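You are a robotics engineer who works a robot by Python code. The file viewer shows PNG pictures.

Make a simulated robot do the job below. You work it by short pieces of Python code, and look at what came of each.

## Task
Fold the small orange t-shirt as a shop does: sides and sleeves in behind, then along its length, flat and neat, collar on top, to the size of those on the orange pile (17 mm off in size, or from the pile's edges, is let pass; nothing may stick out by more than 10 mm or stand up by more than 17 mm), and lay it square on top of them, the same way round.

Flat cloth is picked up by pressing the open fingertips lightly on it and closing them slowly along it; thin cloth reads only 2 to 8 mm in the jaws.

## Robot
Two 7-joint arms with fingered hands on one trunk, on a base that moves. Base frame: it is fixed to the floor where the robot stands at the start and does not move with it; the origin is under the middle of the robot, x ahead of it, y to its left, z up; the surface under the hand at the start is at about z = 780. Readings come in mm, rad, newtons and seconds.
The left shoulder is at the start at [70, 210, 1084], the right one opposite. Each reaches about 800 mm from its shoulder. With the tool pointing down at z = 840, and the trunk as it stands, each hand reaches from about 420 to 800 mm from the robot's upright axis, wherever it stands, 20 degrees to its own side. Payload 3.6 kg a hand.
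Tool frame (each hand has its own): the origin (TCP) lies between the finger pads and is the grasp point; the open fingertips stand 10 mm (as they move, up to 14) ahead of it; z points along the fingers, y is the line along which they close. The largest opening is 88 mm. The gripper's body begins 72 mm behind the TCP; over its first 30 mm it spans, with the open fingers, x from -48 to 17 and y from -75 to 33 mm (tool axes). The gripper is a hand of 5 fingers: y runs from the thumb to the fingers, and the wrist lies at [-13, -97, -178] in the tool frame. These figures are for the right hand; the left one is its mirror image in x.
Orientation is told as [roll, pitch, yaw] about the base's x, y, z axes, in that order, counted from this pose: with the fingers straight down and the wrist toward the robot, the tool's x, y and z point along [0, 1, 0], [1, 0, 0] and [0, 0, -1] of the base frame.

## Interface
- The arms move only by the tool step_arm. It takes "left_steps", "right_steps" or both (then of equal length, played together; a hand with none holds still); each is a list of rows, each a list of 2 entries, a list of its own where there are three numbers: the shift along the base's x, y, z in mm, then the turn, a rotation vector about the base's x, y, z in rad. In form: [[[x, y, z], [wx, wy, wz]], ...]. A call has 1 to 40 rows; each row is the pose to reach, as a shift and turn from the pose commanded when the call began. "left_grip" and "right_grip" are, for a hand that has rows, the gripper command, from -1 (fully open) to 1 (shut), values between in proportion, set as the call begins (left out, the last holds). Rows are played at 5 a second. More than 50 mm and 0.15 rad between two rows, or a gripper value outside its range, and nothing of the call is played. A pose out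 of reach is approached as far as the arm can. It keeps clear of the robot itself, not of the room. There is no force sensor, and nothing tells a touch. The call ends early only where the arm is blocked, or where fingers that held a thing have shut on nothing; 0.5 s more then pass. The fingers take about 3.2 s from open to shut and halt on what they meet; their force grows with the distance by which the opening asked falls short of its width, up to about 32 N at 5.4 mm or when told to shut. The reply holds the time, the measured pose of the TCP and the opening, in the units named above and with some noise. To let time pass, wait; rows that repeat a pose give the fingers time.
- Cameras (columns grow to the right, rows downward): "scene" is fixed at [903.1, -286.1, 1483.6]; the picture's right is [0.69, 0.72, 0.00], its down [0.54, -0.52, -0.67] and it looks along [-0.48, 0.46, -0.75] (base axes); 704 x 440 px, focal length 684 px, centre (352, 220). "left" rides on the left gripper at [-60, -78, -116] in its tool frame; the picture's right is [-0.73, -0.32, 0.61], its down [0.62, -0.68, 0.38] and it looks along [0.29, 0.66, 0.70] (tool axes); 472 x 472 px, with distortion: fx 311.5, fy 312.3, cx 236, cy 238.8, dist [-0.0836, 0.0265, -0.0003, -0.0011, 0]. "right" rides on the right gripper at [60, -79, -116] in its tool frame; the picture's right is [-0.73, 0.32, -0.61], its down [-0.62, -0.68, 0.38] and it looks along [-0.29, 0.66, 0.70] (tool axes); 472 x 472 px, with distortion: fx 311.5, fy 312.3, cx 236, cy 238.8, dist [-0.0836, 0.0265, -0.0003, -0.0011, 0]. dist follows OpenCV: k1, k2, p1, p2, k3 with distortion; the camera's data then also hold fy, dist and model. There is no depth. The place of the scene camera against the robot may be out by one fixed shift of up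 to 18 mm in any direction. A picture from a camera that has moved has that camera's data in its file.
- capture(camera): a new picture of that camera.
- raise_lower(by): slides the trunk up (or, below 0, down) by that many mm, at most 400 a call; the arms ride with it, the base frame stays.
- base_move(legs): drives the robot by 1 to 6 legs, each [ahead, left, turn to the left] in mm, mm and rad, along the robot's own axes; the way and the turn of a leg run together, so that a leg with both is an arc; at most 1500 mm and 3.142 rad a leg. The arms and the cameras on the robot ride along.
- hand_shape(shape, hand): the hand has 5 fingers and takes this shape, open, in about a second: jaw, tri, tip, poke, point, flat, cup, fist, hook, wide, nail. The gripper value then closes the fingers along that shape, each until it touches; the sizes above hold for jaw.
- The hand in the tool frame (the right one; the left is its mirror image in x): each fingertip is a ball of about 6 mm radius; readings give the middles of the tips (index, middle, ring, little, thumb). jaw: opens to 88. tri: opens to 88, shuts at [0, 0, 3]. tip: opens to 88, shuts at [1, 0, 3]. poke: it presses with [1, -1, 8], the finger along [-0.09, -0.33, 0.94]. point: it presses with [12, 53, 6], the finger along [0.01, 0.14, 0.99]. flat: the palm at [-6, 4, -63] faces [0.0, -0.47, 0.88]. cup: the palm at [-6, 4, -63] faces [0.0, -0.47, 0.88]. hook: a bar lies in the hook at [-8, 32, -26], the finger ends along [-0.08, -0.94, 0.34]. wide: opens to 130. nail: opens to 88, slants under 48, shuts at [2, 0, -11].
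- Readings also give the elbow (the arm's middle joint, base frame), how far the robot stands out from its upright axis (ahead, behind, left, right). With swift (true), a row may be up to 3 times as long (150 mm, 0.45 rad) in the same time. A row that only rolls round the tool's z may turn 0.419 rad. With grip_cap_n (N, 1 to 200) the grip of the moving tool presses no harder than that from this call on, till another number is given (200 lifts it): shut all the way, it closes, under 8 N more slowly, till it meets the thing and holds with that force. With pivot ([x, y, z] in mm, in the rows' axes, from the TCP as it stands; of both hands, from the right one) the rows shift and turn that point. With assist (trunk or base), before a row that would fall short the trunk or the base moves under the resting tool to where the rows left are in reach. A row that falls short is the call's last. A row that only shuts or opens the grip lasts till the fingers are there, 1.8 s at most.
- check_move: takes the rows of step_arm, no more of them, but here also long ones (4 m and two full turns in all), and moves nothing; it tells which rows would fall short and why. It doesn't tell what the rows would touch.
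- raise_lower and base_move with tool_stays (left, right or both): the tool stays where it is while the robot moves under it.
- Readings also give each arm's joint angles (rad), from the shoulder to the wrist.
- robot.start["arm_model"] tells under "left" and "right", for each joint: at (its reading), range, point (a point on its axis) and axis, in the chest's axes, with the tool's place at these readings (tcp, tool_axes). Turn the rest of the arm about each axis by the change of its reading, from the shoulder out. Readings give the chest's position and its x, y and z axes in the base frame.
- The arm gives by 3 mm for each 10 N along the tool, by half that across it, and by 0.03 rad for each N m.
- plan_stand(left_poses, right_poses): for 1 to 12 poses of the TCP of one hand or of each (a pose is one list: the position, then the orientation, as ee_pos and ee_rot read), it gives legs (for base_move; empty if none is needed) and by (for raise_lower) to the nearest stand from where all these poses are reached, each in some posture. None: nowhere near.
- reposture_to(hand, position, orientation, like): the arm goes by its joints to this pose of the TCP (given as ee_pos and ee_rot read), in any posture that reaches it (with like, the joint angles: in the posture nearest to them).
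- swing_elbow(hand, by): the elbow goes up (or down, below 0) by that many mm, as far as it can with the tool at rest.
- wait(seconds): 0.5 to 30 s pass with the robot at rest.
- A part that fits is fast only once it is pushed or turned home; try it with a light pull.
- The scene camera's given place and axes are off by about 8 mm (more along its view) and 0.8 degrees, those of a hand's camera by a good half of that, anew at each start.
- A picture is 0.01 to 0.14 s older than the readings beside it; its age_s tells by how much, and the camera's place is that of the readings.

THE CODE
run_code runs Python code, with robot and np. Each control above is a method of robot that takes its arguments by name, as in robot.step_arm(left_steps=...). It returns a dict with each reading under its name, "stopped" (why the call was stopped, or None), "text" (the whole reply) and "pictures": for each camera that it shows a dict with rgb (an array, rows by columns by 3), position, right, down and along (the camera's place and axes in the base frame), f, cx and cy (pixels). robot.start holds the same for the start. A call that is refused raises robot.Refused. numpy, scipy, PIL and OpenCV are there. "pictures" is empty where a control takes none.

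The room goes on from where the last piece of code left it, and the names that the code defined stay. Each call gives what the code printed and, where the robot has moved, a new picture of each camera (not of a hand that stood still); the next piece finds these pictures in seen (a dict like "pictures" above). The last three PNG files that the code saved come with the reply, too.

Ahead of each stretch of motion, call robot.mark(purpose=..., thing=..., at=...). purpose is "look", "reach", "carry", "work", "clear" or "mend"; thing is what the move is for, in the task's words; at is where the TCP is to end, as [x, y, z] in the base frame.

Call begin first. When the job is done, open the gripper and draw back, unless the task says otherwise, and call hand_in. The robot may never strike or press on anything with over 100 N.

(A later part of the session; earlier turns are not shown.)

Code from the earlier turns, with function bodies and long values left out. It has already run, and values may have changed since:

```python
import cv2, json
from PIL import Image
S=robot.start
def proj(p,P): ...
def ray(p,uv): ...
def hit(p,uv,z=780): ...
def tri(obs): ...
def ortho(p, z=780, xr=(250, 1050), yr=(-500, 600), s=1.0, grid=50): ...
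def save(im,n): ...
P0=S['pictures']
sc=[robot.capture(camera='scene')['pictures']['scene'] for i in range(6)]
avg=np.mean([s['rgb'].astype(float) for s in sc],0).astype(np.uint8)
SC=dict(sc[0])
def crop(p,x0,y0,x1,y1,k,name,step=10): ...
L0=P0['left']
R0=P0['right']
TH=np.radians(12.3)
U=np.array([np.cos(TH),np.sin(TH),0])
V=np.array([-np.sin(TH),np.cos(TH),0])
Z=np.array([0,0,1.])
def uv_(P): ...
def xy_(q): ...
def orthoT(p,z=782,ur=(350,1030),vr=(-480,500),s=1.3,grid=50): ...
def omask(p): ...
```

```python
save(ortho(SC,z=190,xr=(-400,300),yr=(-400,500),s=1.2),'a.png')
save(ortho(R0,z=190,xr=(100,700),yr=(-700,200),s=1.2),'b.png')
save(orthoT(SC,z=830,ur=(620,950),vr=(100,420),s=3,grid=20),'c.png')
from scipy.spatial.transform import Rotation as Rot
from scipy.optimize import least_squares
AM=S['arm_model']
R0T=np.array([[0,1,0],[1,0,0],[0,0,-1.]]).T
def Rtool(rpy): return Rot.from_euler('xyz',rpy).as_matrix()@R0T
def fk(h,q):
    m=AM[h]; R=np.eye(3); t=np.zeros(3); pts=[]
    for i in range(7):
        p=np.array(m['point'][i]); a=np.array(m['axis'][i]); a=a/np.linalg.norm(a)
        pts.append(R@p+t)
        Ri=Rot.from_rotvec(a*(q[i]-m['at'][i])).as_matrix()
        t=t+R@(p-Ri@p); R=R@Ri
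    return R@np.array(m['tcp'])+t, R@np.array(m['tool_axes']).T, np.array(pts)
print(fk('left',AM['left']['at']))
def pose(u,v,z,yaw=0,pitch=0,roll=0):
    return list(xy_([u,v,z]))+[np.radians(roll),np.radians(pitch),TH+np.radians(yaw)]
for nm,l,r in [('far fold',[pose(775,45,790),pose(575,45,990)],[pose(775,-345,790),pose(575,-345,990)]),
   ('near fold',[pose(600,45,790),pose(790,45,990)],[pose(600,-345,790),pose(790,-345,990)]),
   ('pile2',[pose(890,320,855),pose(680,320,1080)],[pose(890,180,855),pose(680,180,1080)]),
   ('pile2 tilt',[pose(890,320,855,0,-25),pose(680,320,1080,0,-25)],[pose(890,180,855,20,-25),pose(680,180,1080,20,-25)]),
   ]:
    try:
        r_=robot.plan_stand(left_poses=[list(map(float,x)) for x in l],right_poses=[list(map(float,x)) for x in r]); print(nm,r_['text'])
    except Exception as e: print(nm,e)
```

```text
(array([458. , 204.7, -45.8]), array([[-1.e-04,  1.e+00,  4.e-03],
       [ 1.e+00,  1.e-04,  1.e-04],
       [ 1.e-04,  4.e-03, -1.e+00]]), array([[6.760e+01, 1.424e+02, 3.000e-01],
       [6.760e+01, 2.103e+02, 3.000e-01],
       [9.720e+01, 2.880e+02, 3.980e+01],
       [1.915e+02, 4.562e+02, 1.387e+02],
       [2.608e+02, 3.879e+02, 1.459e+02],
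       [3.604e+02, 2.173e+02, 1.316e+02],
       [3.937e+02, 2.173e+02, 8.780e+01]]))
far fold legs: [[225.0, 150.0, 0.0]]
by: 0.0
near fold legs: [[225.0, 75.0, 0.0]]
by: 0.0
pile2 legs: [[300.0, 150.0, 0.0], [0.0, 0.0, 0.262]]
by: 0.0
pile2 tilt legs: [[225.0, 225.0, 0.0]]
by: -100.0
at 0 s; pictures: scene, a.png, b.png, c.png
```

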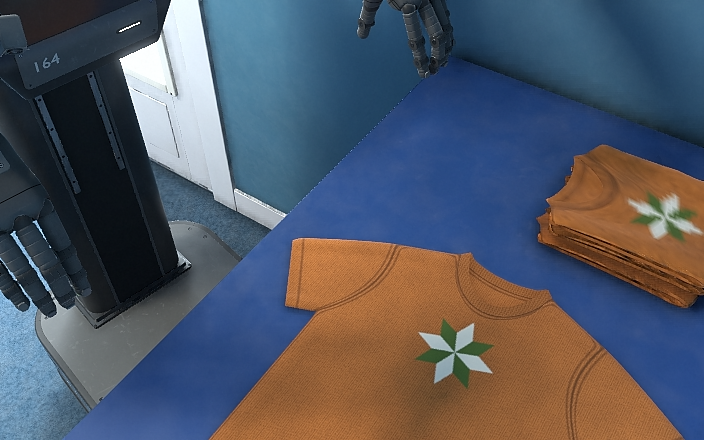

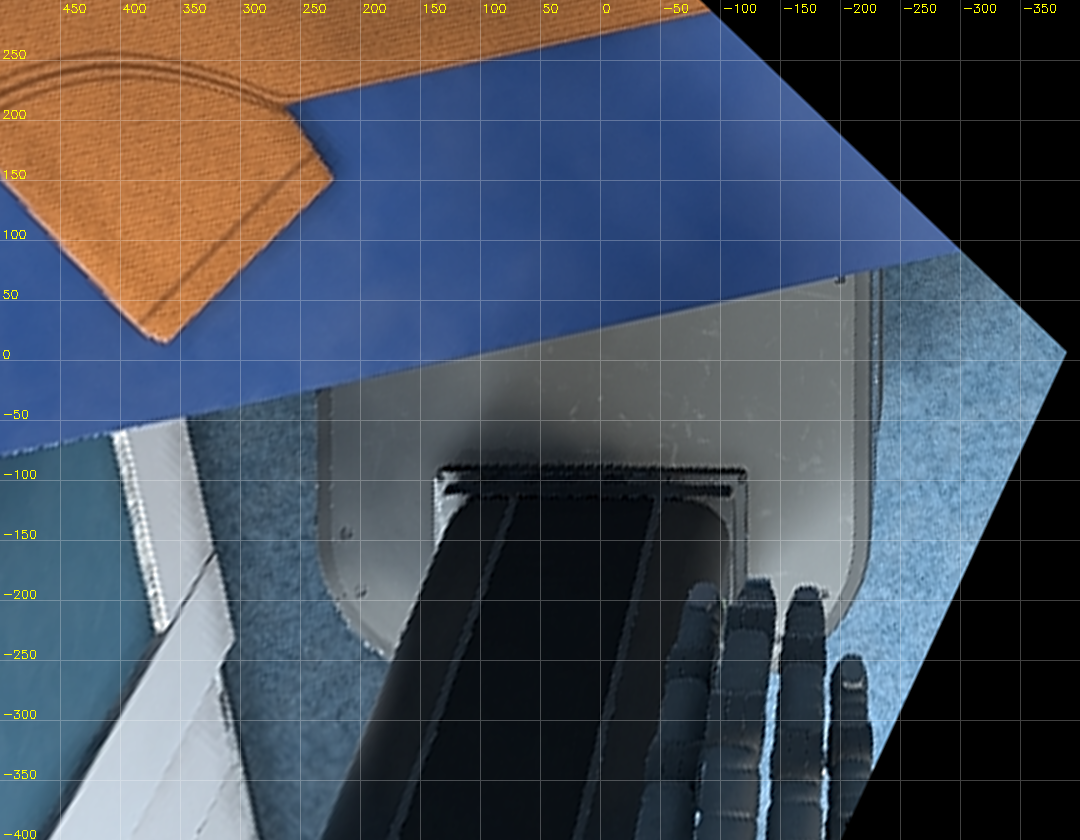

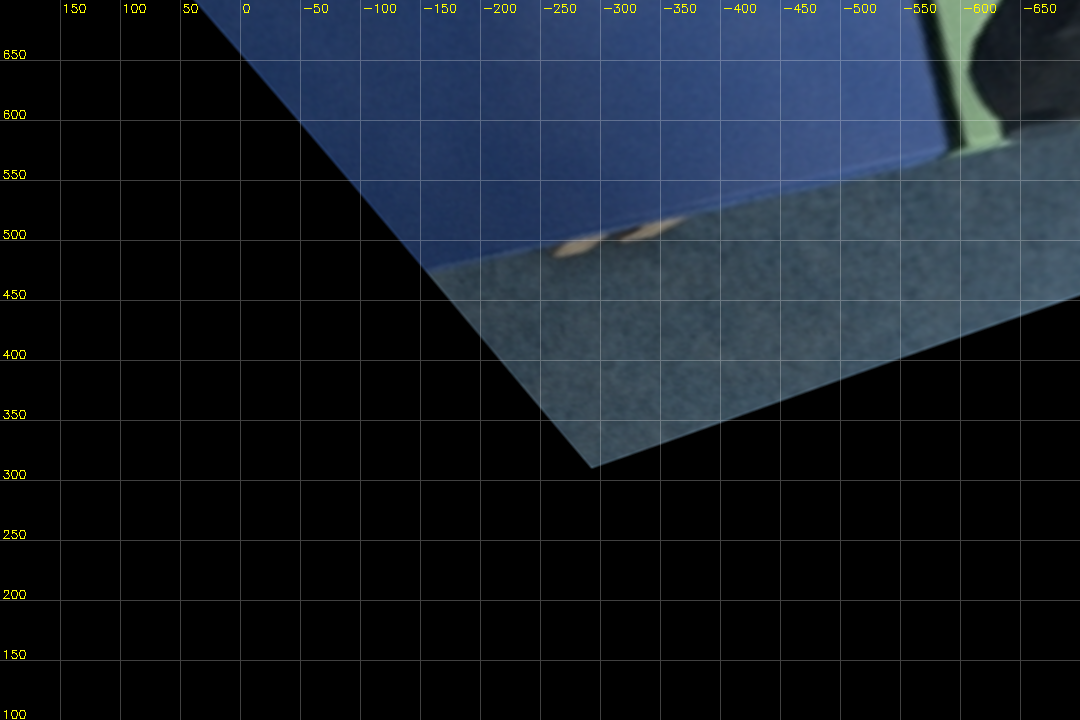

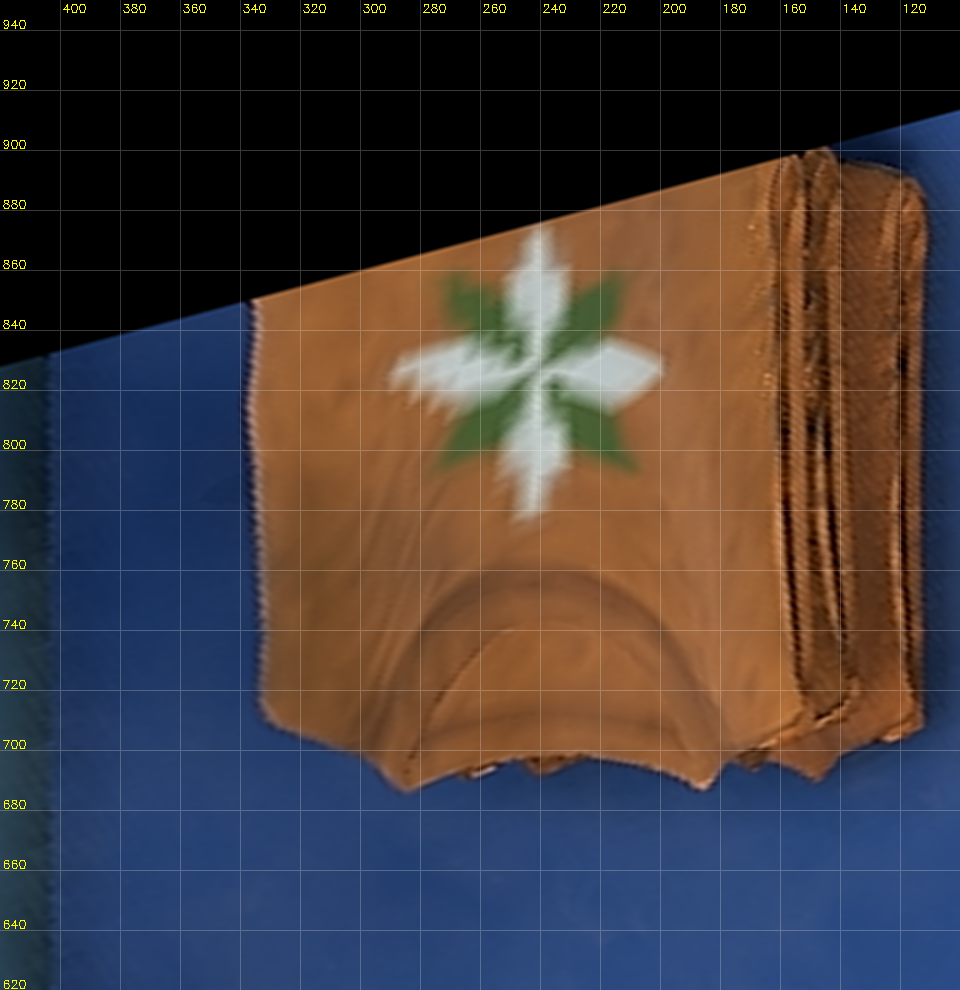

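```python
print(robot.check_move(left_steps=[[[100,-100,-200],[0,0,0.2]],[[300,-100,-240],[0,0,0.2]]]))
def Rz(a): return Rot.from_euler('z',a).as_matrix()
def RT(yaw=0,pitch=0,roll=0): # tool orientation in table axes (deg)
    return Rtool(np.radians([roll,pitch,yaw]))
def iks(h,P,R,base,n=36):
    # analytic-ish scan over the elbow circle; P,R in table axes; base=(u,v,heading deg,chest z)
    Rb=Rz(np.radians(base[2])); c=np.array([base[0],base[1],base[3]])
    Pc=Rb.T@(np.array(P,float)-c); Rc=Rb.T@R
    m=AM[h]; lo,hi=np.array(m['range']).T
    sh=np.array(m['point'][1]); el0=np.array(m['point'][3]); wr0=np.array(m['point'][5])
    Rt0=np.array(m['tool_axes']).T
    wl=Rt0.T@(wr0-np.array(m['tcp'])); W=Pc+Rc@wl
    a=np.linalg.norm(el0-sh); b=np.linalg.norm(wr0-el0); d=np.linalg.norm(W-sh)
    if d>a+b-3: return []
    e=(W-sh)/d; x=(a*a-b*b+d*d)/(2*d); r=np.sqrt(max(a*a-x*x,0))
    dn=-Z+e*(e@Z); dn/=np.linalg.norm(dn); out=np.cross(e,dn)*(1 if h=='left' else -1)
    if out[1]*(1 if h=='left' else -1)<0: out=-out
    hd=Rc@(Rt0.T@np.array(m['axis'][6])); 
    if hd@(Pc-W)<0: hd=-hd
    res=[]
    for ph in np.arange(-20,171,10):
        E=sh+e*x+r*(np.cos(np.radians(ph))*dn+np.sin(np.radians(ph))*out)
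        f=(W-E)/np.linalg.norm(W-E)
        res.append((int(ph),np.degrees(np.arccos(f@hd)),Rb@E+c,d))
    return res
def show(h,P,R,base):
    r=iks(h,P,R,base)
    if not r: print(h,P,'OUT'); return
    ok=[x for x in r if x[1]<78]
    print(h,P,'d=%d'%r[0][3],' '.join('%d:%d/v%d'%(x[0],x[1],x[2][1]) for x in ok[::2]))
print(iks('left',uv_(S['left_ee_pos']),RT(-12.3),(0,0,-12.3,1084))[12:16])
for base in [(170,-100,0,1084),(170,-100,0,1184)]:
    print(base)
    for u,z in [(776,790),(575,990),(598,790),(790,990)]:
        show('left',(u,42,z),RT(),base); show('right',(u,-344,z),RT(),base)
```

```text
{'stopped': None, 'text': 'left hand would fall short: row 2 (row 2: the arm is stretched; short by 14.0 mm and 0.0 rad; no clear posture reaches the last pose from here; it does with the base 100.0 mm ahead and 0.0 to the left; with assist the robot looks for a place from which the rows are in reach)\nleft fingertips at the last pose, as now bent (base frame): [[811.0, 110.0, 795.0], [809.0, 123.0, 794.0], [806.0, 137.0, 797.0], [801.0, 150.0, 813.0], [713.0, 95.0, 796.0]]', 'left hand would fall short': 'row 2 (row 2: the arm is stretched; short by 14.0 mm and 0.0 rad; no clear posture reaches the last pose from here; it does with the base 100.0 mm ahead and 0.0 to the left; with assist the robot looks for a place from which the rows are in reach)', 'left fingertips at the last pose, as now bent (base frame)': [[811.0, 110.0, 795.0], [809.0, 123.0, 794.0], [806.0, 137.0, 797.0], [801.0, 150.0, 813.0], [713.0, 95.0, 796.0]], 'pictures': {}}
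[(100, np.float64(73.99095766955003), array([ 300.17970816,  407.54908165, 1195.04249468]), np.float64(325.1749431308157)), (110, np.float64(65.39337775487229), array([ 281.38133718,  399.59085811, 1234.00294144]), np.float64(325.1749431308157)), (120, np.float64(56.77552442834944), array([ 262.24127895,  384.3605333 , 1270.55870517]), np.float64(325.1749431308157)), (130, np.float64(48.21043652483091), array([ 243.34109444,  362.32087293, 1303.59905748]), np.float64(325.1749431308157))]
(170, -100, 0, 1084)
left (776, 42, 790) d=460 -20:77/v21 50:73/v231 70:66/v263 90:57/v272 110:47/v259 130:35/v224 150:23/v171 170:11/v108
right (776, -344, 790) d=458 20:77/v-395 40:72/v-454 60:65/v-498 80:56/v-523 100:45/v-525 120:34/v-503 140:21/v-462 160:9/v-405
left (575, 42, 990) d=260 110:72/v332 130:54/v292 150:36/v227 170:17/v143
right (575, -344, 990) d=258 90:77/v-602 110:59/v-580 130:40/v-529 150:22/v-455 170:5/v-366
left (598, 42, 790) d=293 90:74/v335 110:64/v312 130:54/v261 150:44/v188 170:36/v102
right (598, -344, 790) d=291 60:75/v-550 80:66/v-587 100:56/v-593 120:46/v-568 140:38/v-515 160:33/v-441
left (790, 42, 990) d=466 90:73/v269 110:60/v259 130:47/v227 150:35/v178 170:25/v117
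right (790, -344, 990) d=465 80:73/v-521 100:61/v-519 120:48/v-496 140:36/v-453 160:26/v-395
(170, -100, 0, 1184)
left (776, 42, 790) d=494 -20:60/v32 0:62/v90 20:62/v147 40:60/v197 60:56/v232 80:50/v249 100:43/v246 120:35/v223 140:26/v182 160:17/v130
right (776, -344, 790) d=493 -20:62/v-268 0:62/v-326 20:61/v-385 40:57/v-437 60:51/v-477 80:44/v-500 100:36/v-503 120:27/v-485 140:18/v-449 160:10/v-399
left (575, 42, 990) d=247 100:76/v339 120:61/v306 140:46/v246 160:31/v165
right (575, -344, 990) d=245 80:77/v-601 100:62/v-602 120:47/v-571 140:32/v-512 160:21/v-432
left (598, 42, 790) d=345 -20:69/v28 0:71/v112 20:73/v192 40:73/v259 60:71/v304 80:67/v322 100:62/v311 120:57/v272 140:51/v210 160:46/v132
right (598, -344, 790) d=344 -20:72/v-227 0:71/v-308 20:69/v-392 40:65/v-470 60:60/v-531 80:55/v-569 100:49/v-578 120:45/v-558 140:42/v-511 160:41/v-443
left (790, 42, 990) d=459 70:75/v262 90:65/v273 110:53/v261 130:40/v227 150:27/v176 170:14/v113
right (790, -344, 990) d=458 60:75/v-501 80:65/v-524 100:53/v-524 120:40/v-502 140:27/v-459 160:14/v-401
at 0 s; pictures: scene
```

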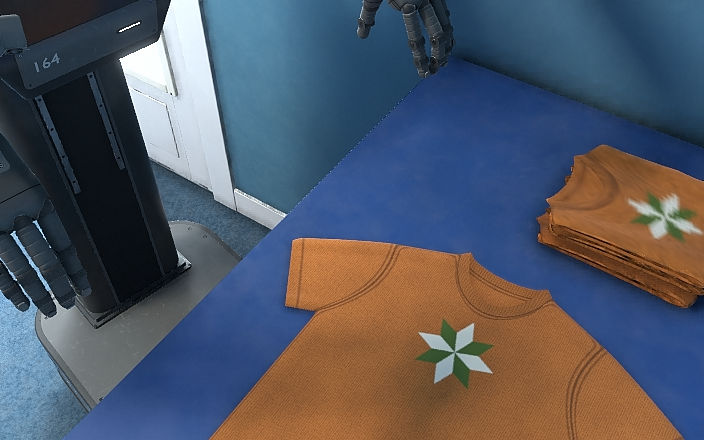

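```python
LAST=dict(S)
CMD={}
def sync(r=None):
    r=r or LAST
    for h in ('left','right'):
        CMD[h]=(np.array(r[h+'_ee_pos'],float),Rtool(r[h+'_ee_rot']))
def rep(r):
    global LAST
    LAST=r
    print('t',r['time'],'stopped',r['stopped'])
    for h in ('left','right'):
        P=uv_(r[h+'_ee_pos']); Rm=Rz(-TH)@Rtool(r[h+'_ee_rot'])@R0T.T
        print(h,'uvz',P.round(1),'rpy',Rot.from_matrix(Rm).as_euler('xyz',degrees=True).round(1),'open',r[h+'_opening'],'elbow',uv_(r[h+'_elbow']).round(0),'q',r[h+'_joint angles'])
    b=r['robot x, y, heading']; print('base',uv_([b[0],b[1],0]).round(1)[:2],round(np.degrees(b[2]-TH),2),'chest z',r['chest position'][2],'out',r['stands out'])
def tips(r,h):
    return uv_(np.array(r[h+'_ee_pos'])+np.array(r[h+'_fingertips'])@Rtool(r[h+'_ee_rot']).T)
def leg_to(u,v,hd):
    b=LAST['robot x, y, heading']; d=xy_([u,v,0])-np.array([b[0],b[1],0]); th=TH+np.radians(hd)-b[2]
    d=Rz(-b[2]-th/2)@d/np.sinc(th/2/np.pi)
    return [float(d[0]),float(d[1]),float(th)]
robot.mark(purpose='reach',thing='small orange t-shirt',at=[float(x) for x in xy_([575,75,1036])])
r=robot.base_move(legs=[leg_to(115,-130,0)]); rep(r); sync()
print(r['text'][:300])
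```

```text
t 2.2 stopped None
left uvz [ 577.    73.3 1036.5] rpy [ 0.   0.  -0.2] open 87.7 elbow [ 310.  325. 1222.] q [2.498, 1.005, -2.159, 2.21, 1.48, -1.203, 1.178]
right uvz [ 597.  -351.6 1053.2] rpy [ 0.   0.1 -0.3] open 87.7 elbow [ 308. -586. 1222.] q [2.485, 1.004, -2.142, 2.1, 1.522, -1.204, 1.066]
base [ 114.1 -127. ] -0.21 chest z 1084.2 out [550.0, 270.0, 530.0, 530.0]
time: 2.2
left_ee_pos: [548.1, 194.5, 1036.5]
left_ee_rot: [0.0, 0.0, 0.211]
left_opening: 87.7
left_shape: jaw
left_fingertips: [[-5.0, 48.9, 1.8], [8.9, 49.2, 3.3], [23.0, 49.8, -0.8], [35.7, 48.0, -15.4], [0.1, -50.2, 1.7]]
left_joint angles: [2.498, 1.005, -2.159, 2.21, 1.48, -1.203, 1.178]
left
at 2 s; pictures: scene, right, left
```

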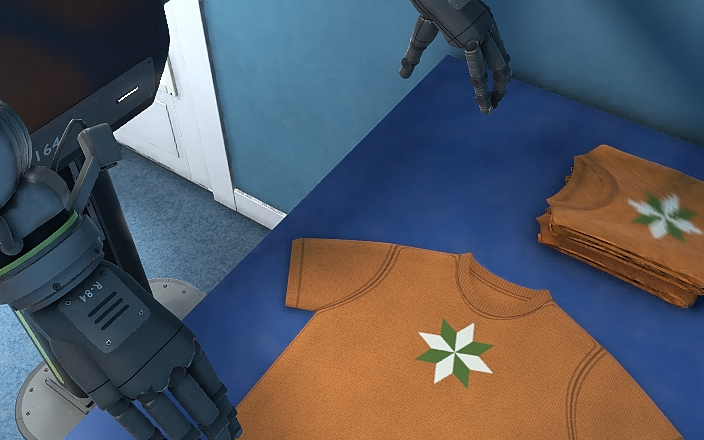

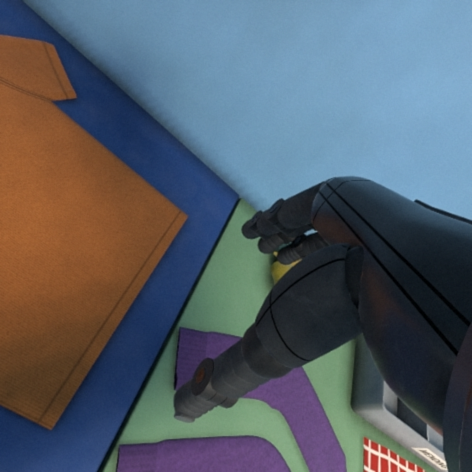

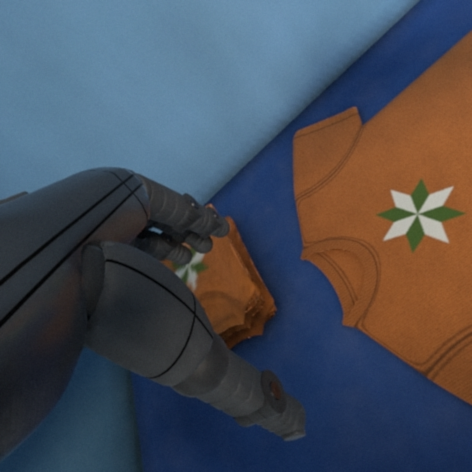

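```python
P1=dict(seen)
from scipy.spatial.transform import Slerp
from scipy.interpolate import PchipInterpolator
def W(u,v,z,yaw=0,pitch=0,roll=0): return (xy_([u,v,z]),Rz(TH)@RT(yaw,pitch,roll))
def rows_for(h,poses):
    p0,R0_=CMD[h]
    return [[[float(x) for x in (p-p0)],[float(x) for x in Rot.from_matrix(R@R0_.T).as_rotvec()]] for p,R in poses]
def path(h,wps,n,ease=True,knots=None):
    ps=[CMD[h]]+list(wps); P=np.array([p for p,_ in ps]); Rs=Rot.from_matrix([R for _,R in ps])
    if knots is None:
        d=np.linalg.norm(np.diff(P,axis=0),axis=1)+150*(Rs[1:]*Rs[:-1].inv()).magnitude()+1e-3
        knots=np.r_[0,np.cumsum(d)]/d.sum()
    t=np.arange(1,n+1)/n
    if ease: t=0.5*t+0.5*(3*t*t-2*t**3)
    t=np.clip(t,0,knots[-1])
    pp=PchipInterpolator(knots,P)(t) if len(ps)>2 else P[0]+t[:,None]*(P[1]-P[0])
    return list(zip(pp,Slerp(knots,Rs)(t).as_matrix()))
def play(L=None,R=None,lg=None,rg=None,check=False,**kw):
    a={}
    if L is not None: a['left_steps']=rows_for('left',L)
    if R is not None: a['right_steps']=rows_for('right',R)
    if check: print(robot.check_move(**a)['text']); return
    if lg is not None: a['left_grip']=float(lg)
    if rg is not None: a['right_grip']=float(rg)
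    r=robot.step_arm(**a,**kw)
    if L is not None: CMD['left']=L[-1]
    if R is not None: CMD['right']=R[-1]
    rep(r)
    for h in ('left','right'): print('  err',h,uv_(np.array(r[h+'_ee_pos'])-CMD[h][0]).round(1),'tips',r[h+'_fingertips'])
    return r
def G(w): return 1-w/44
def mk(p,t,q): robot.mark(purpose=p,thing=t,at=[float(x) for x in xy_(q)])
for nm,p in [('l',P1['left']),('r',P1['right'])]:
    q=dict(p); q['rgb']=(omask(p)*255).astype(np.uint8)
    m=orthoT(q,s=1,grid=0)>127
    cs,_=cv2.findContours(m.astype(np.uint8),cv2.RETR_EXTERNAL,cv2.CHAIN_APPROX_NONE)
    c=max(cs,key=cv2.contourArea); a=cv2.approxPolyDP(c,2.5,True)[:,0]
    print(nm,[(1030-r,500-cc) for cc,r in a.tolist()])
L=path('left',[W(776,40,825)],11);R=path('right',[W(776,-343,825)],11)
play(L,R,check=True)
mk('reach','small orange t-shirt',[776,40,825])
r=play(L,R,G(46),G(46))
```

```text
l [(853, -285), (852, -104), (858, -101), (889, -114), (898, -114), (906, -94), (947, -31), (946, -23), (939, -14), (852, 37), (759, 73), (739, 89), (724, 80), (684, 73), (643, 79), (627, 89), (616, 78), (530, 44), (502, 29), (641, -91)]
r [(943, -26), (927, -12), (886, 11), (664, -190), (524, -308), (524, -361), (849, -360), (851, -106), (857, -103), (885, -115), (893, -113), (940, -38)]
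every row is in reach
left fingertips at the last pose, as now bent (base frame): [[798.0, 210.0, 823.0], [796.0, 224.0, 822.0], [793.0, 237.0, 825.0], [788.0, 250.0, 841.0], [700.0, 194.0, 824.0]]
right fingertips at the last pose, as now bent (base frame): [[878.0, -155.0, 823.0], [882.0, -168.0, 822.0], [884.0, -182.0, 825.0], [885.0, -195.0, 841.0], [782.0, -181.0, 824.0]]
t 5.6 stopped None
left uvz [775.4  40.2 825.9] rpy [ 0.   0.  -0.2] open 46.1 elbow [ 460.  214. 1122.] q [1.766, 0.532, -2.161, 1.388, 1.196, -0.737, 1.148]
right uvz [ 775.5 -343.1  825.5] rpy [ 0.   0.1 -0.3] open 45.6 elbow [ 446. -497. 1119.] q [1.763, 0.611, -2.157, 1.381, 1.222, -0.705, 1.052]
base [ 114.1 -127. ] -0.21 chest z 1084.3 out [720.0, 270.0, 420.0, 440.0]
  err left [-0.6  0.2  0.9] tips [[-5.1, 29.0, 3.6], [8.9, 28.5, 3.4], [23.3, 29.6, -0.5], [36.4, 30.8, -9.7], [0.5, -30.5, 2.6]]
  err right [-0.5 -0.1  0.5] tips [[5.8, 29.2, 3.8], [-9.5, 29.2, 3.2], [-23.5, 29.1, 0.3], [-36.0, 31.0, -11.1], [0.1, -30.6, 2.1]]
at 6 s; pictures: scene, right, left
```

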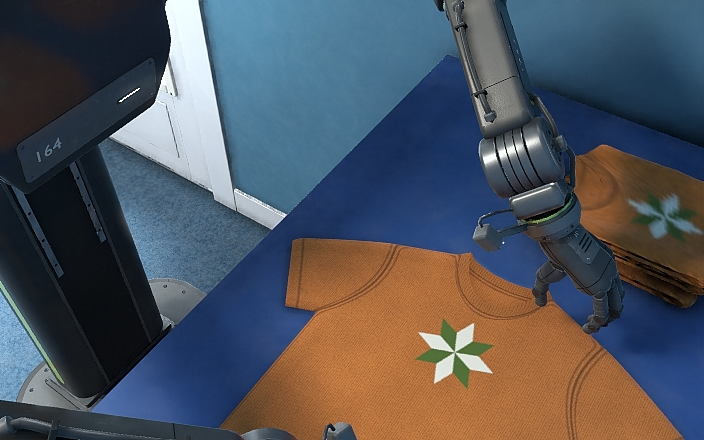

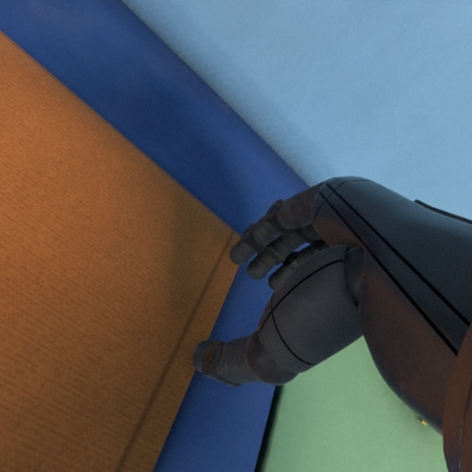

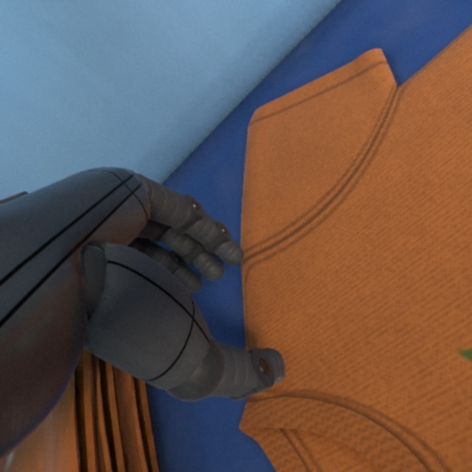

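```python
P2=dict(seen)
def outline(p,z=782,eps=2.0,**k):
    q=dict(p); q['rgb']=(omask(p)*255).astype(np.uint8)
    m=orthoT(q,z=z,s=1,grid=0)>127
    cs,_=cv2.findContours(m.astype(np.uint8),cv2.RETR_EXTERNAL,cv2.CHAIN_APPROX_NONE)
    c=max(cs,key=cv2.contourArea); a=cv2.approxPolyDP(c,eps,True)[:,0]
    return [(1030-r,500-cc) for cc,r in a.tolist()]
for z in (776,782):
    for nm,p in [('l2',P2['left']),('r2',P2['right'])]: print(z,nm,outline(p,z))
X,e=tri([(L0,(265.5,232)),(P1['left'],(300,259)),(P2['left'],(238.5,428))]); print(uv_(X),e)
X,e=tri([(L0,(300,116)),(P1['left'],(363,124)),(P2['left'],(398,86))]); print(uv_(X),e)
save(orthoT(P2['left'],ur=(650,980),vr=(-150,250),s=2.5,grid=20),'a.png')
save(orthoT(P2['right'],ur=(650,980),vr=(-450,-100),s=2.5,grid=20),'b.png')
```

```text
776 l2 [(960, -30), (957, -18), (946, -8), (844, 49), (836, 49), (818, 59), (775, 75), (767, 60), (761, 55), (750, 57), (747, 60), (749, 85), (738, 97), (724, 88), (709, 84), (680, 3), (709, -22), (715, -22), (716, -28), (858, -156), (860, -104), (901, -121), (910, -118), (916, -100)]
776 r2 [(856, -153), (767, -234), (682, -306), (702, -365), (754, -364), (764, -358), (773, -364), (833, -364), (836, -354), (857, -356)]
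782 l2 [(951, -25), (936, -8), (837, 47), (830, 47), (827, 51), (771, 71), (761, 54), (755, 52), (747, 55), (747, 82), (736, 93), (723, 84), (709, 81), (681, 4), (710, -23), (714, -22), (718, -30), (852, -151), (854, -101), (893, -117), (900, -116), (908, -97), (948, -34)]
782 r2 [(851, -158), (682, -306), (702, -362), (749, -362), (759, -356), (777, -362), (829, -361), (832, -351), (851, -353)]
[734.21183184  91.66076059 785.9879356 ] [array([ 0.4, -0.1]), array([-0.5,  0.1]), array([0., 0.])]
[852.27580898 -99.93127415 785.2585299 ] [array([0.5, 0.3]), array([-0.7,  0.2]), array([ 0.6, -1.3])]
at 6 s; pictures: a.png, b.png
```

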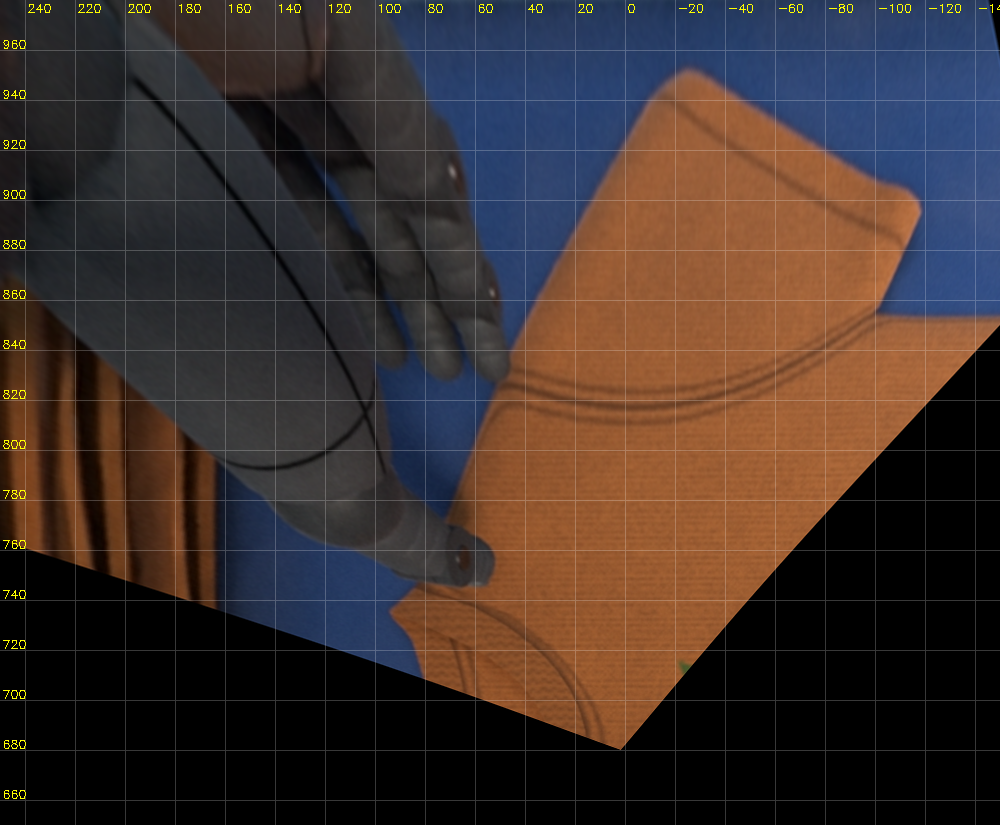

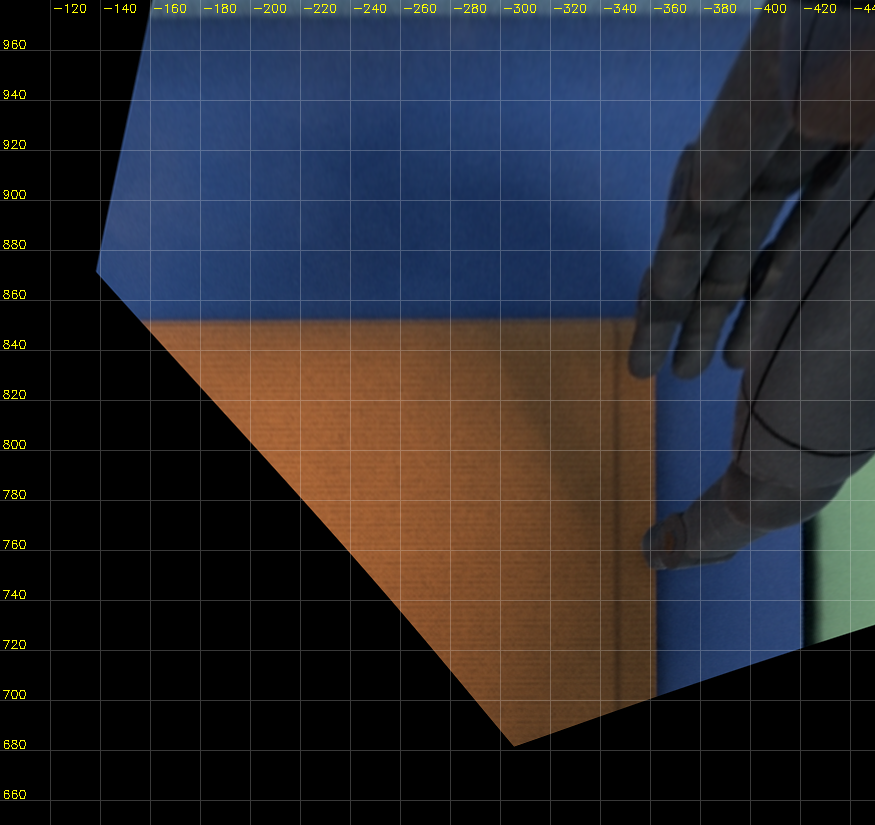

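```python
mk('reach','small orange t-shirt',[776,42,789])
L=[W(776,41,812),W(776,42,801),W(776,42,794),W(776,42,790),W(776,42,788.5)]
R=[W(776,-343,812),W(776,-343,801),W(776,-343,794),W(776,-343,790),W(776,-343,788.5)]
r=play(L,R)
```

```text
t 7.0 stopped None
left uvz [775.4  41.8 791.6] rpy [-0.1 -0.1 -0.3] open 46.2 elbow [ 463.  212. 1096.] q [1.665, 0.529, -2.121, 1.342, 1.11, -0.712, 1.171]
right uvz [ 775.9 -343.   791.5] rpy [ 0.  -0.1  0.1] open 45.7 elbow [ 450. -494. 1094.] q [1.66, 0.602, -2.114, 1.332, 1.143, -0.672, 1.068]
base [ 114.1 -127. ] -0.21 chest z 1084.8 out [720.0, 270.0, 420.0, 440.0]
  err left [-0.6 -0.2  3.1] tips [[-5.1, 29.0, 3.6], [8.9, 28.5, 3.4], [23.3, 29.6, -0.5], [36.4, 30.8, -9.7], [0.5, -30.5, 2.6]]
  err right [-0.1  0.   3. ] tips [[5.8, 29.2, 3.8], [-9.5, 29.2, 3.2], [-23.5, 29.1, 0.3], [-36.0, 31.0, -11.1], [0.1, -30.6, 2.1]]
at 7 s; pictures: scene, right, left
```

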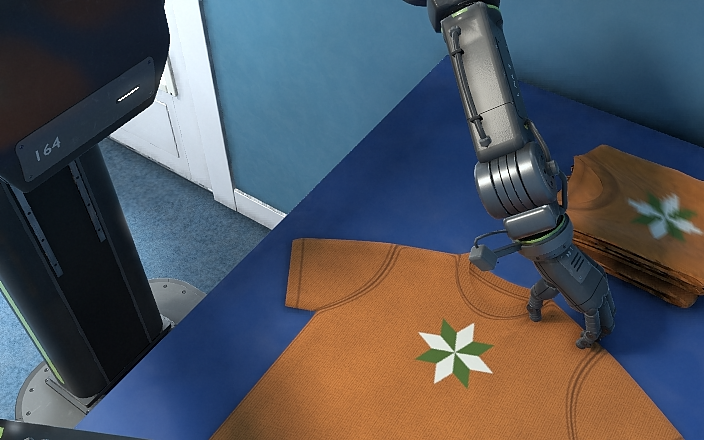

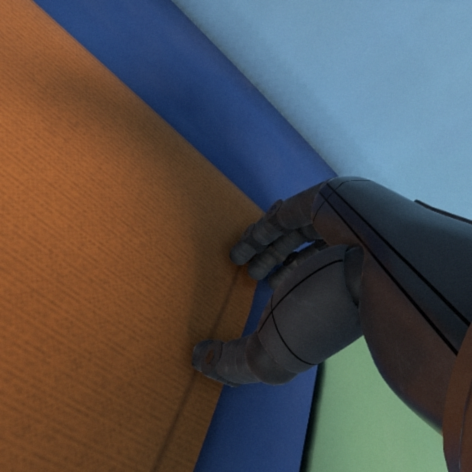

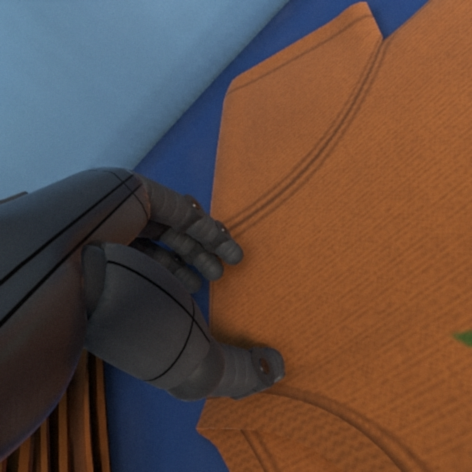

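```python
mk('work','small orange t-shirt',[776,42,789])
L=[W(776,42,788.8,0,-1.3)]*10
R=[W(776,-343,788.8,0,-1.3)]*10
r=play(L,R,1,1)
```

```text
t 9.6 stopped None
left uvz [775.1  41.8 791.6] rpy [-0.1 -1.2  0. ] open 0.0 elbow [ 462.  214. 1095.] q [1.662, 0.534, -2.119, 1.358, 1.065, -0.71, 1.213]
right uvz [ 774.9 -342.5  791.7] rpy [ 0.2 -1.2  0.1] open 0.0 elbow [ 448. -497. 1093.] q [1.658, 0.613, -2.114, 1.351, 1.1, -0.667, 1.108]
base [ 114.2 -127. ] -0.21 chest z 1084.5 out [700.0, 270.0, 420.0, 440.0]
  err left [-0.9 -0.2  2.8] tips [[-6.2, 0.3, 2.4], [9.6, 0.2, 2.7], [23.4, -1.0, 0.9], [35.4, -0.1, -9.9], [-0.3, -12.7, 2.0]]
  err right [-1.1  0.5  2.9] tips [[4.8, 0.8, 2.6], [-10.0, 0.6, 3.0], [-22.2, -1.2, 0.8], [-34.7, 0.0, -10.1], [0.1, -10.3, 2.8]]
at 10 s; pictures: scene, right, left
```

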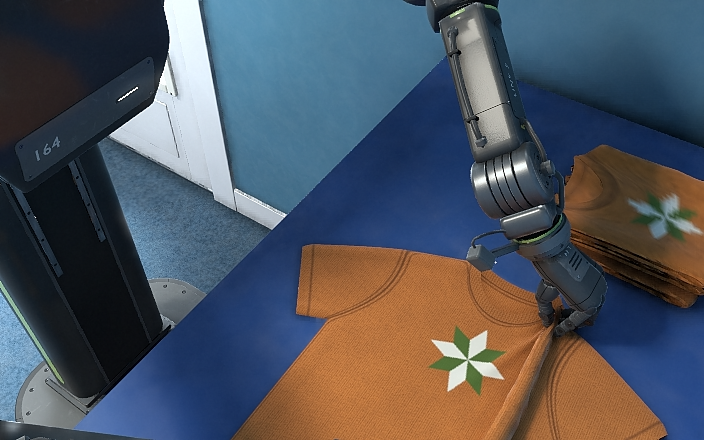

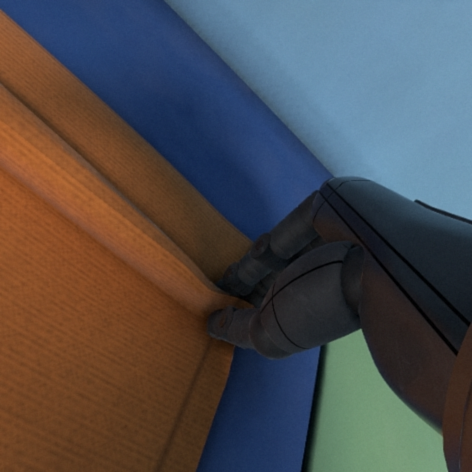

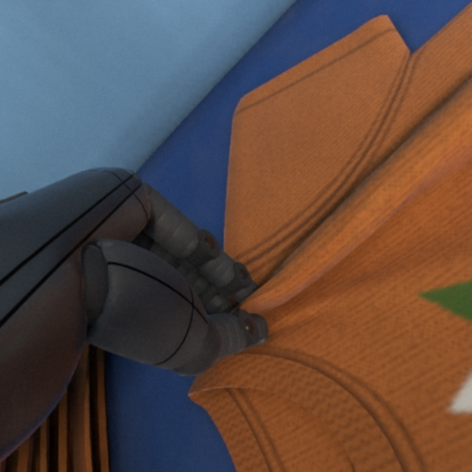

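```python
mk('work','small orange t-shirt',[640,45,970])
L=path('left',[W(772,43,812),W(715,45,890),W(645,45,970)],12)
R=path('right',[W(772,-344,812),W(715,-346,890),W(645,-346,970)],12)
r=play(L,R)
```

```text
t 12.5 stopped None
left uvz [644.6  44.6 970.9] rpy [-0.2 -0.1 -0.1] open 0.0 elbow [ 378.  295. 1193.] q [2.145, 0.859, -2.053, 2.026, 1.267, -1.115, 1.253]
right uvz [ 643.9 -346.4  970.1] rpy [0.  0.1 0.1] open 0.0 elbow [ 354. -579. 1181.] q [2.157, 0.963, -2.07, 2.021, 1.278, -1.094, 1.131]
base [ 114.1 -127. ] -0.21 chest z 1084.4 out [570.0, 270.0, 500.0, 520.0]
  err left [-0.4 -0.4  0.9] tips [[-5.3, 1.3, 3.0], [9.6, 0.2, 2.7], [23.4, -1.0, 0.9], [35.4, -0.1, -9.9], [-0.3, -11.8, 1.9]]
  err right [-1.1 -0.4  0.1] tips [[4.8, 0.8, 2.6], [-9.2, 0.8, 4.3], [-22.2, -1.2, 0.8], [-34.7, 0.0, -10.1], [-0.3, -8.7, 1.9]]
at 12 s; pictures: scene, right, left
```

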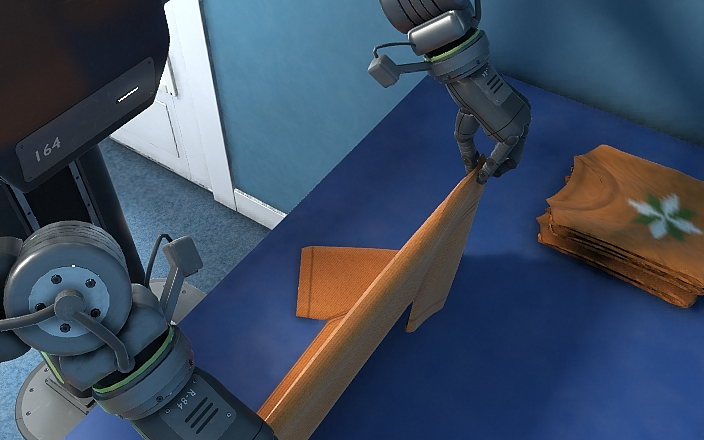

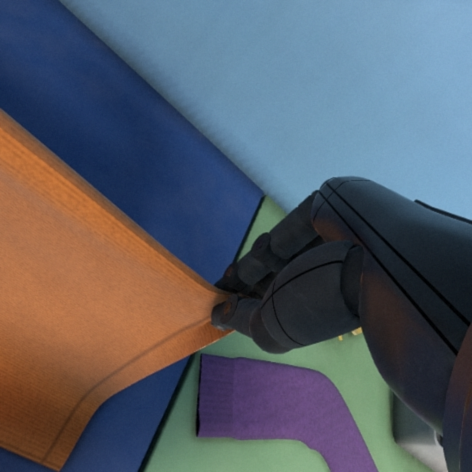

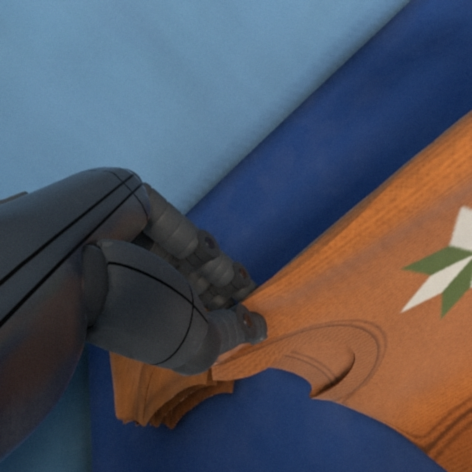

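```python
P3=dict(seen)
crop(P3['scene'],240,130,540,440,3,'a.png')
crop(P3['right'],0,200,300,472,4,'b.png')
crop(P3['left'],90,200,472,472,3,'c.png')
def hit_u(p,uv,u):
    d=ray(p,uv); t=(u-p['position']@U)/(d@U); return uv_(p['position']+d*t[:,None])
for u in (640,660,680): print(u,hit_u(P3['scene'],[[409,332],[442,308],[414,303],[478,180]],u).round(0))
print(uv_(hit(P3['scene'],[[409,332],[442,308]],783)))
```

```text
640 [[640. -86. 821.]
 [640.   3. 761.]
 [640. -82. 873.]
 [640.  45. 955.]]
660 [[ 660. -128.  894.]
 [ 660.  -49.  840.]
 [ 660. -125.  940.]
 [ 660.  -12. 1014.]]
680 [[ 680. -171.  967.]
 [ 680. -101.  920.]
 [ 680. -168. 1008.]
 [ 680.  -69. 1072.]]
[[629.57303469 -63.7120504  783.        ]
 [645.63090997 -11.28558091 783.        ]]
at 12 s; pictures: a.png, b.png, c.png
```

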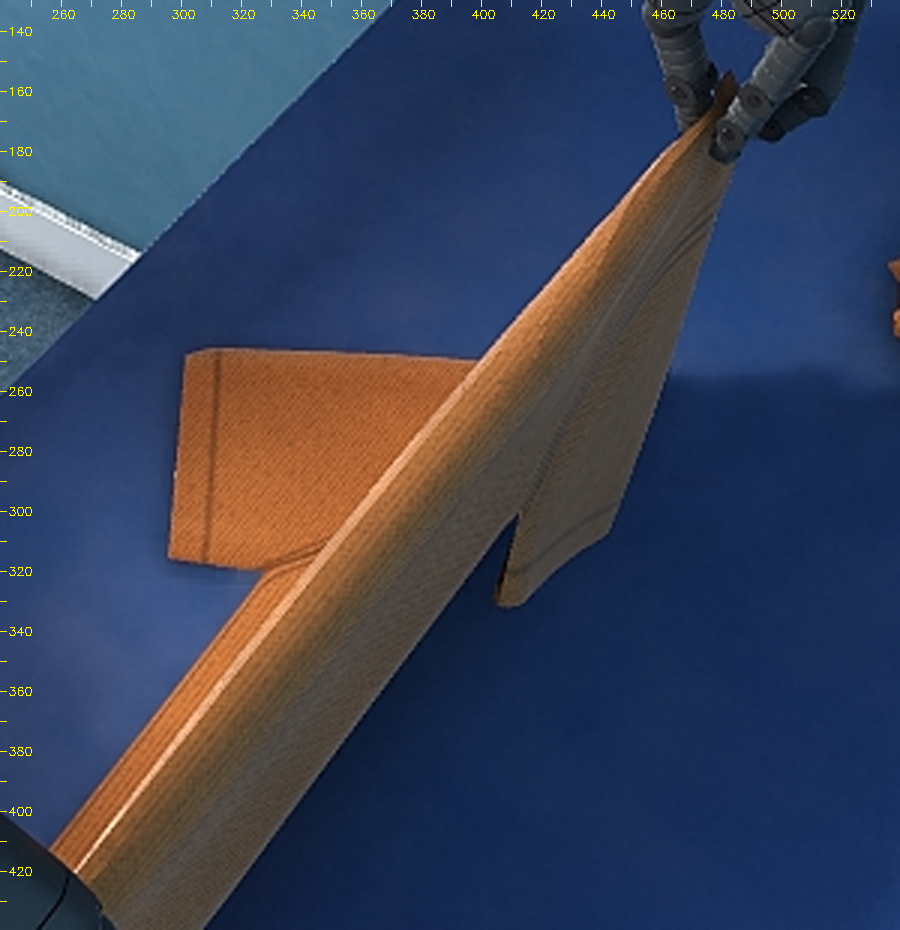

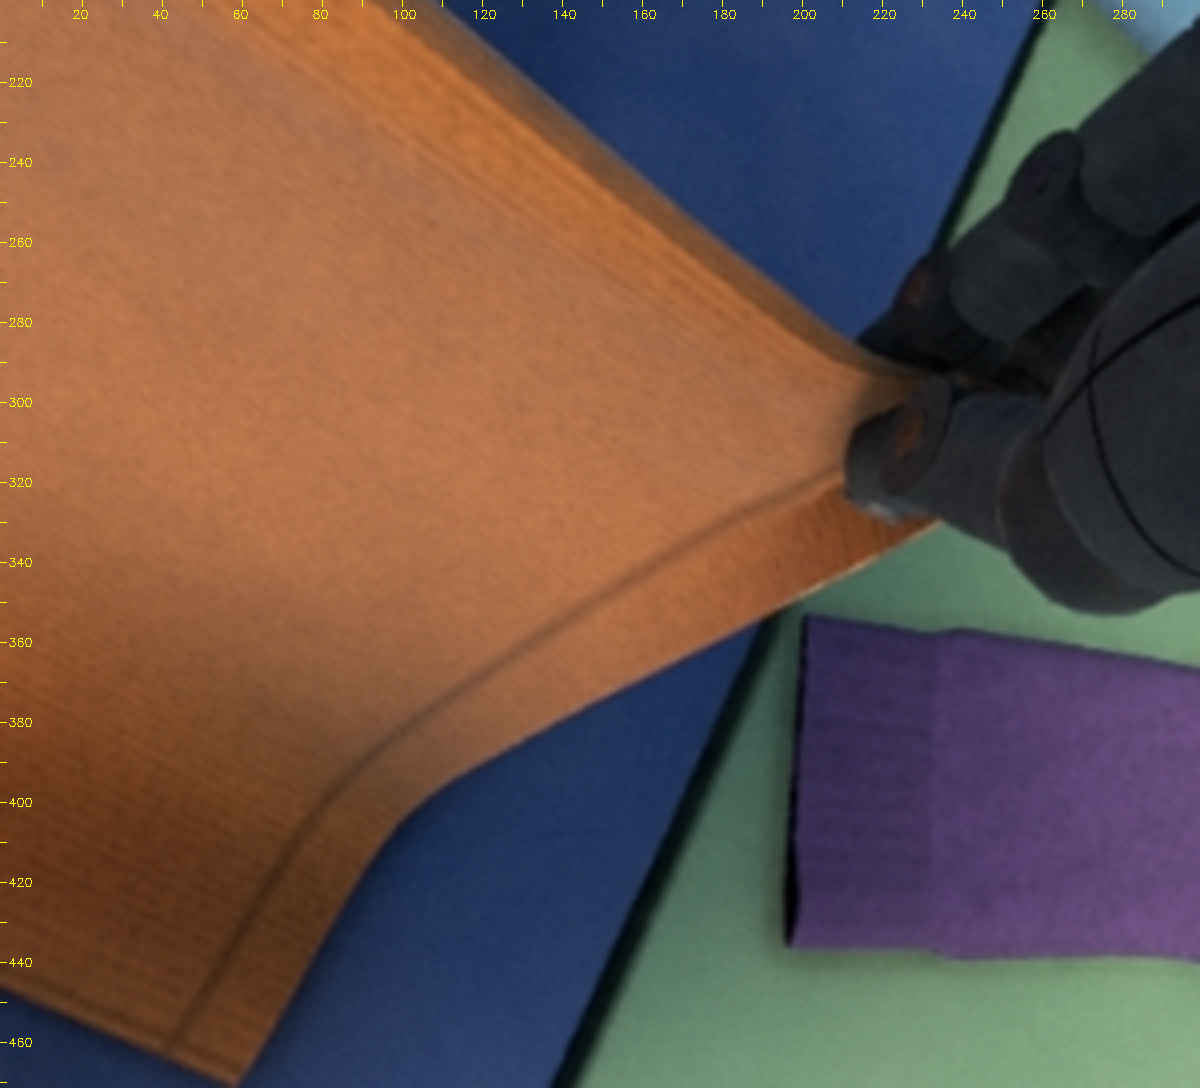

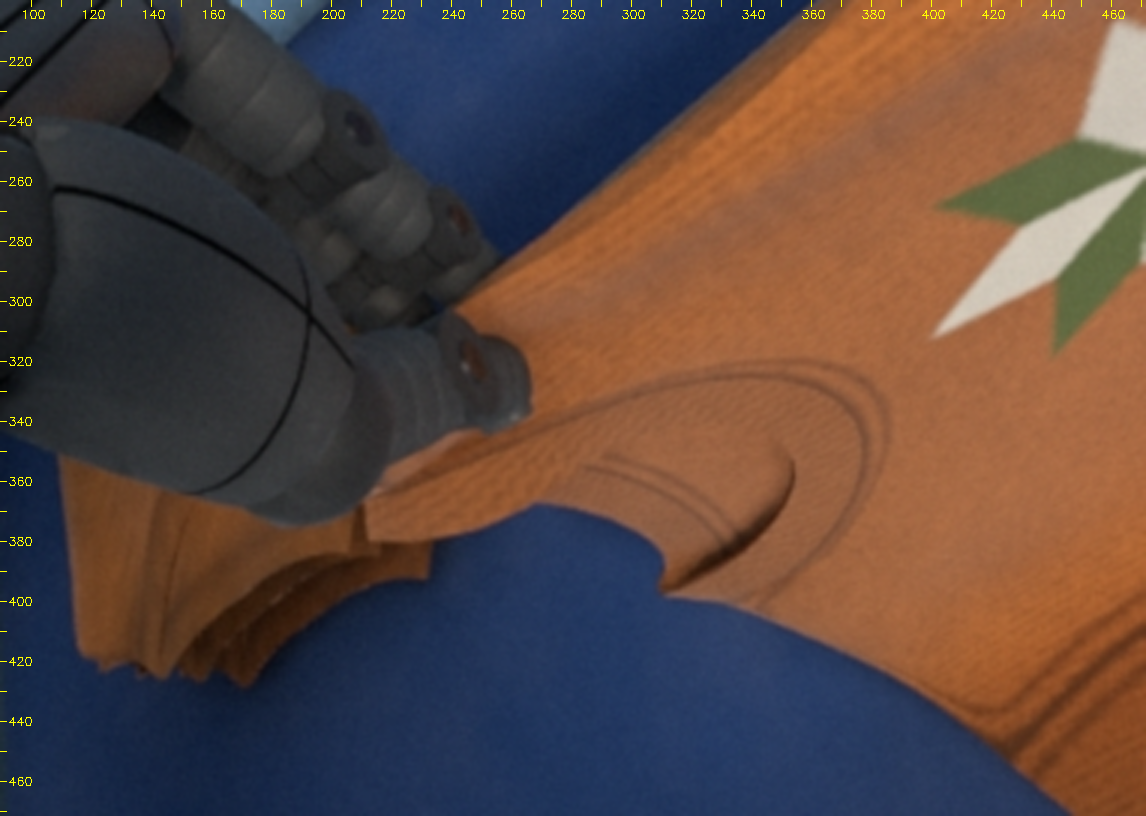

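```python
mk('work','small orange t-shirt',[810,44,799])
wp=[(672,943),(712,893),(752,843),(786,813),(810,799)]
L=path('left',[W(u,44,z) for u,z in wp],17)
R=path('right',[W(u,-345,z) for u,z in wp],17)
play(L,R,check=True)
r=play(L,R)
```

```text
every row is in reach
left fingertips at the last pose, as now bent (base frame): [[784.0, 211.0, 796.0], [780.0, 224.0, 796.0], [776.0, 238.0, 798.0], [774.0, 251.0, 809.0], [770.0, 213.0, 797.0]]
right fingertips at the last pose, as now bent (base frame): [[864.0, -160.0, 796.0], [867.0, -173.0, 795.0], [868.0, -188.0, 798.0], [872.0, -199.0, 809.0], [857.0, -167.0, 797.0]]
t 16.4 stopped None
left uvz [810.   43.4 799.3] rpy [-0.2  0.1 -0.1] open 0.0 elbow [ 472.  191. 1088.] q [1.635, 0.452, -2.084, 1.136, 1.272, -0.689, 0.976]
right uvz [ 809.4 -344.9  799.4] rpy [0.  0.2 0.2] open 0.0 elbow [ 462. -472. 1087.] q [1.632, 0.52, -2.079, 1.129, 1.318, -0.66, 0.866]
base [ 114.1 -127. ] -0.21 chest z 1084.0 out [730.0, 270.0, 400.0, 420.0]
  err left [ 0.  -0.6  0.3] tips [[-5.3, 1.3, 3.0], [9.6, 0.2, 2.7], [23.4, -1.0, 0.9], [35.4, -0.1, -9.9], [-0.3, -11.8, 1.9]]
  err right [-0.6  0.1  0.4] tips [[5.0, 1.4, 2.2], [-9.2, 0.8, 4.3], [-22.2, -1.2, 0.8], [-34.7, 0.0, -10.1], [-0.3, -8.7, 1.9]]
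at 16 s; pictures: scene, right, left
```

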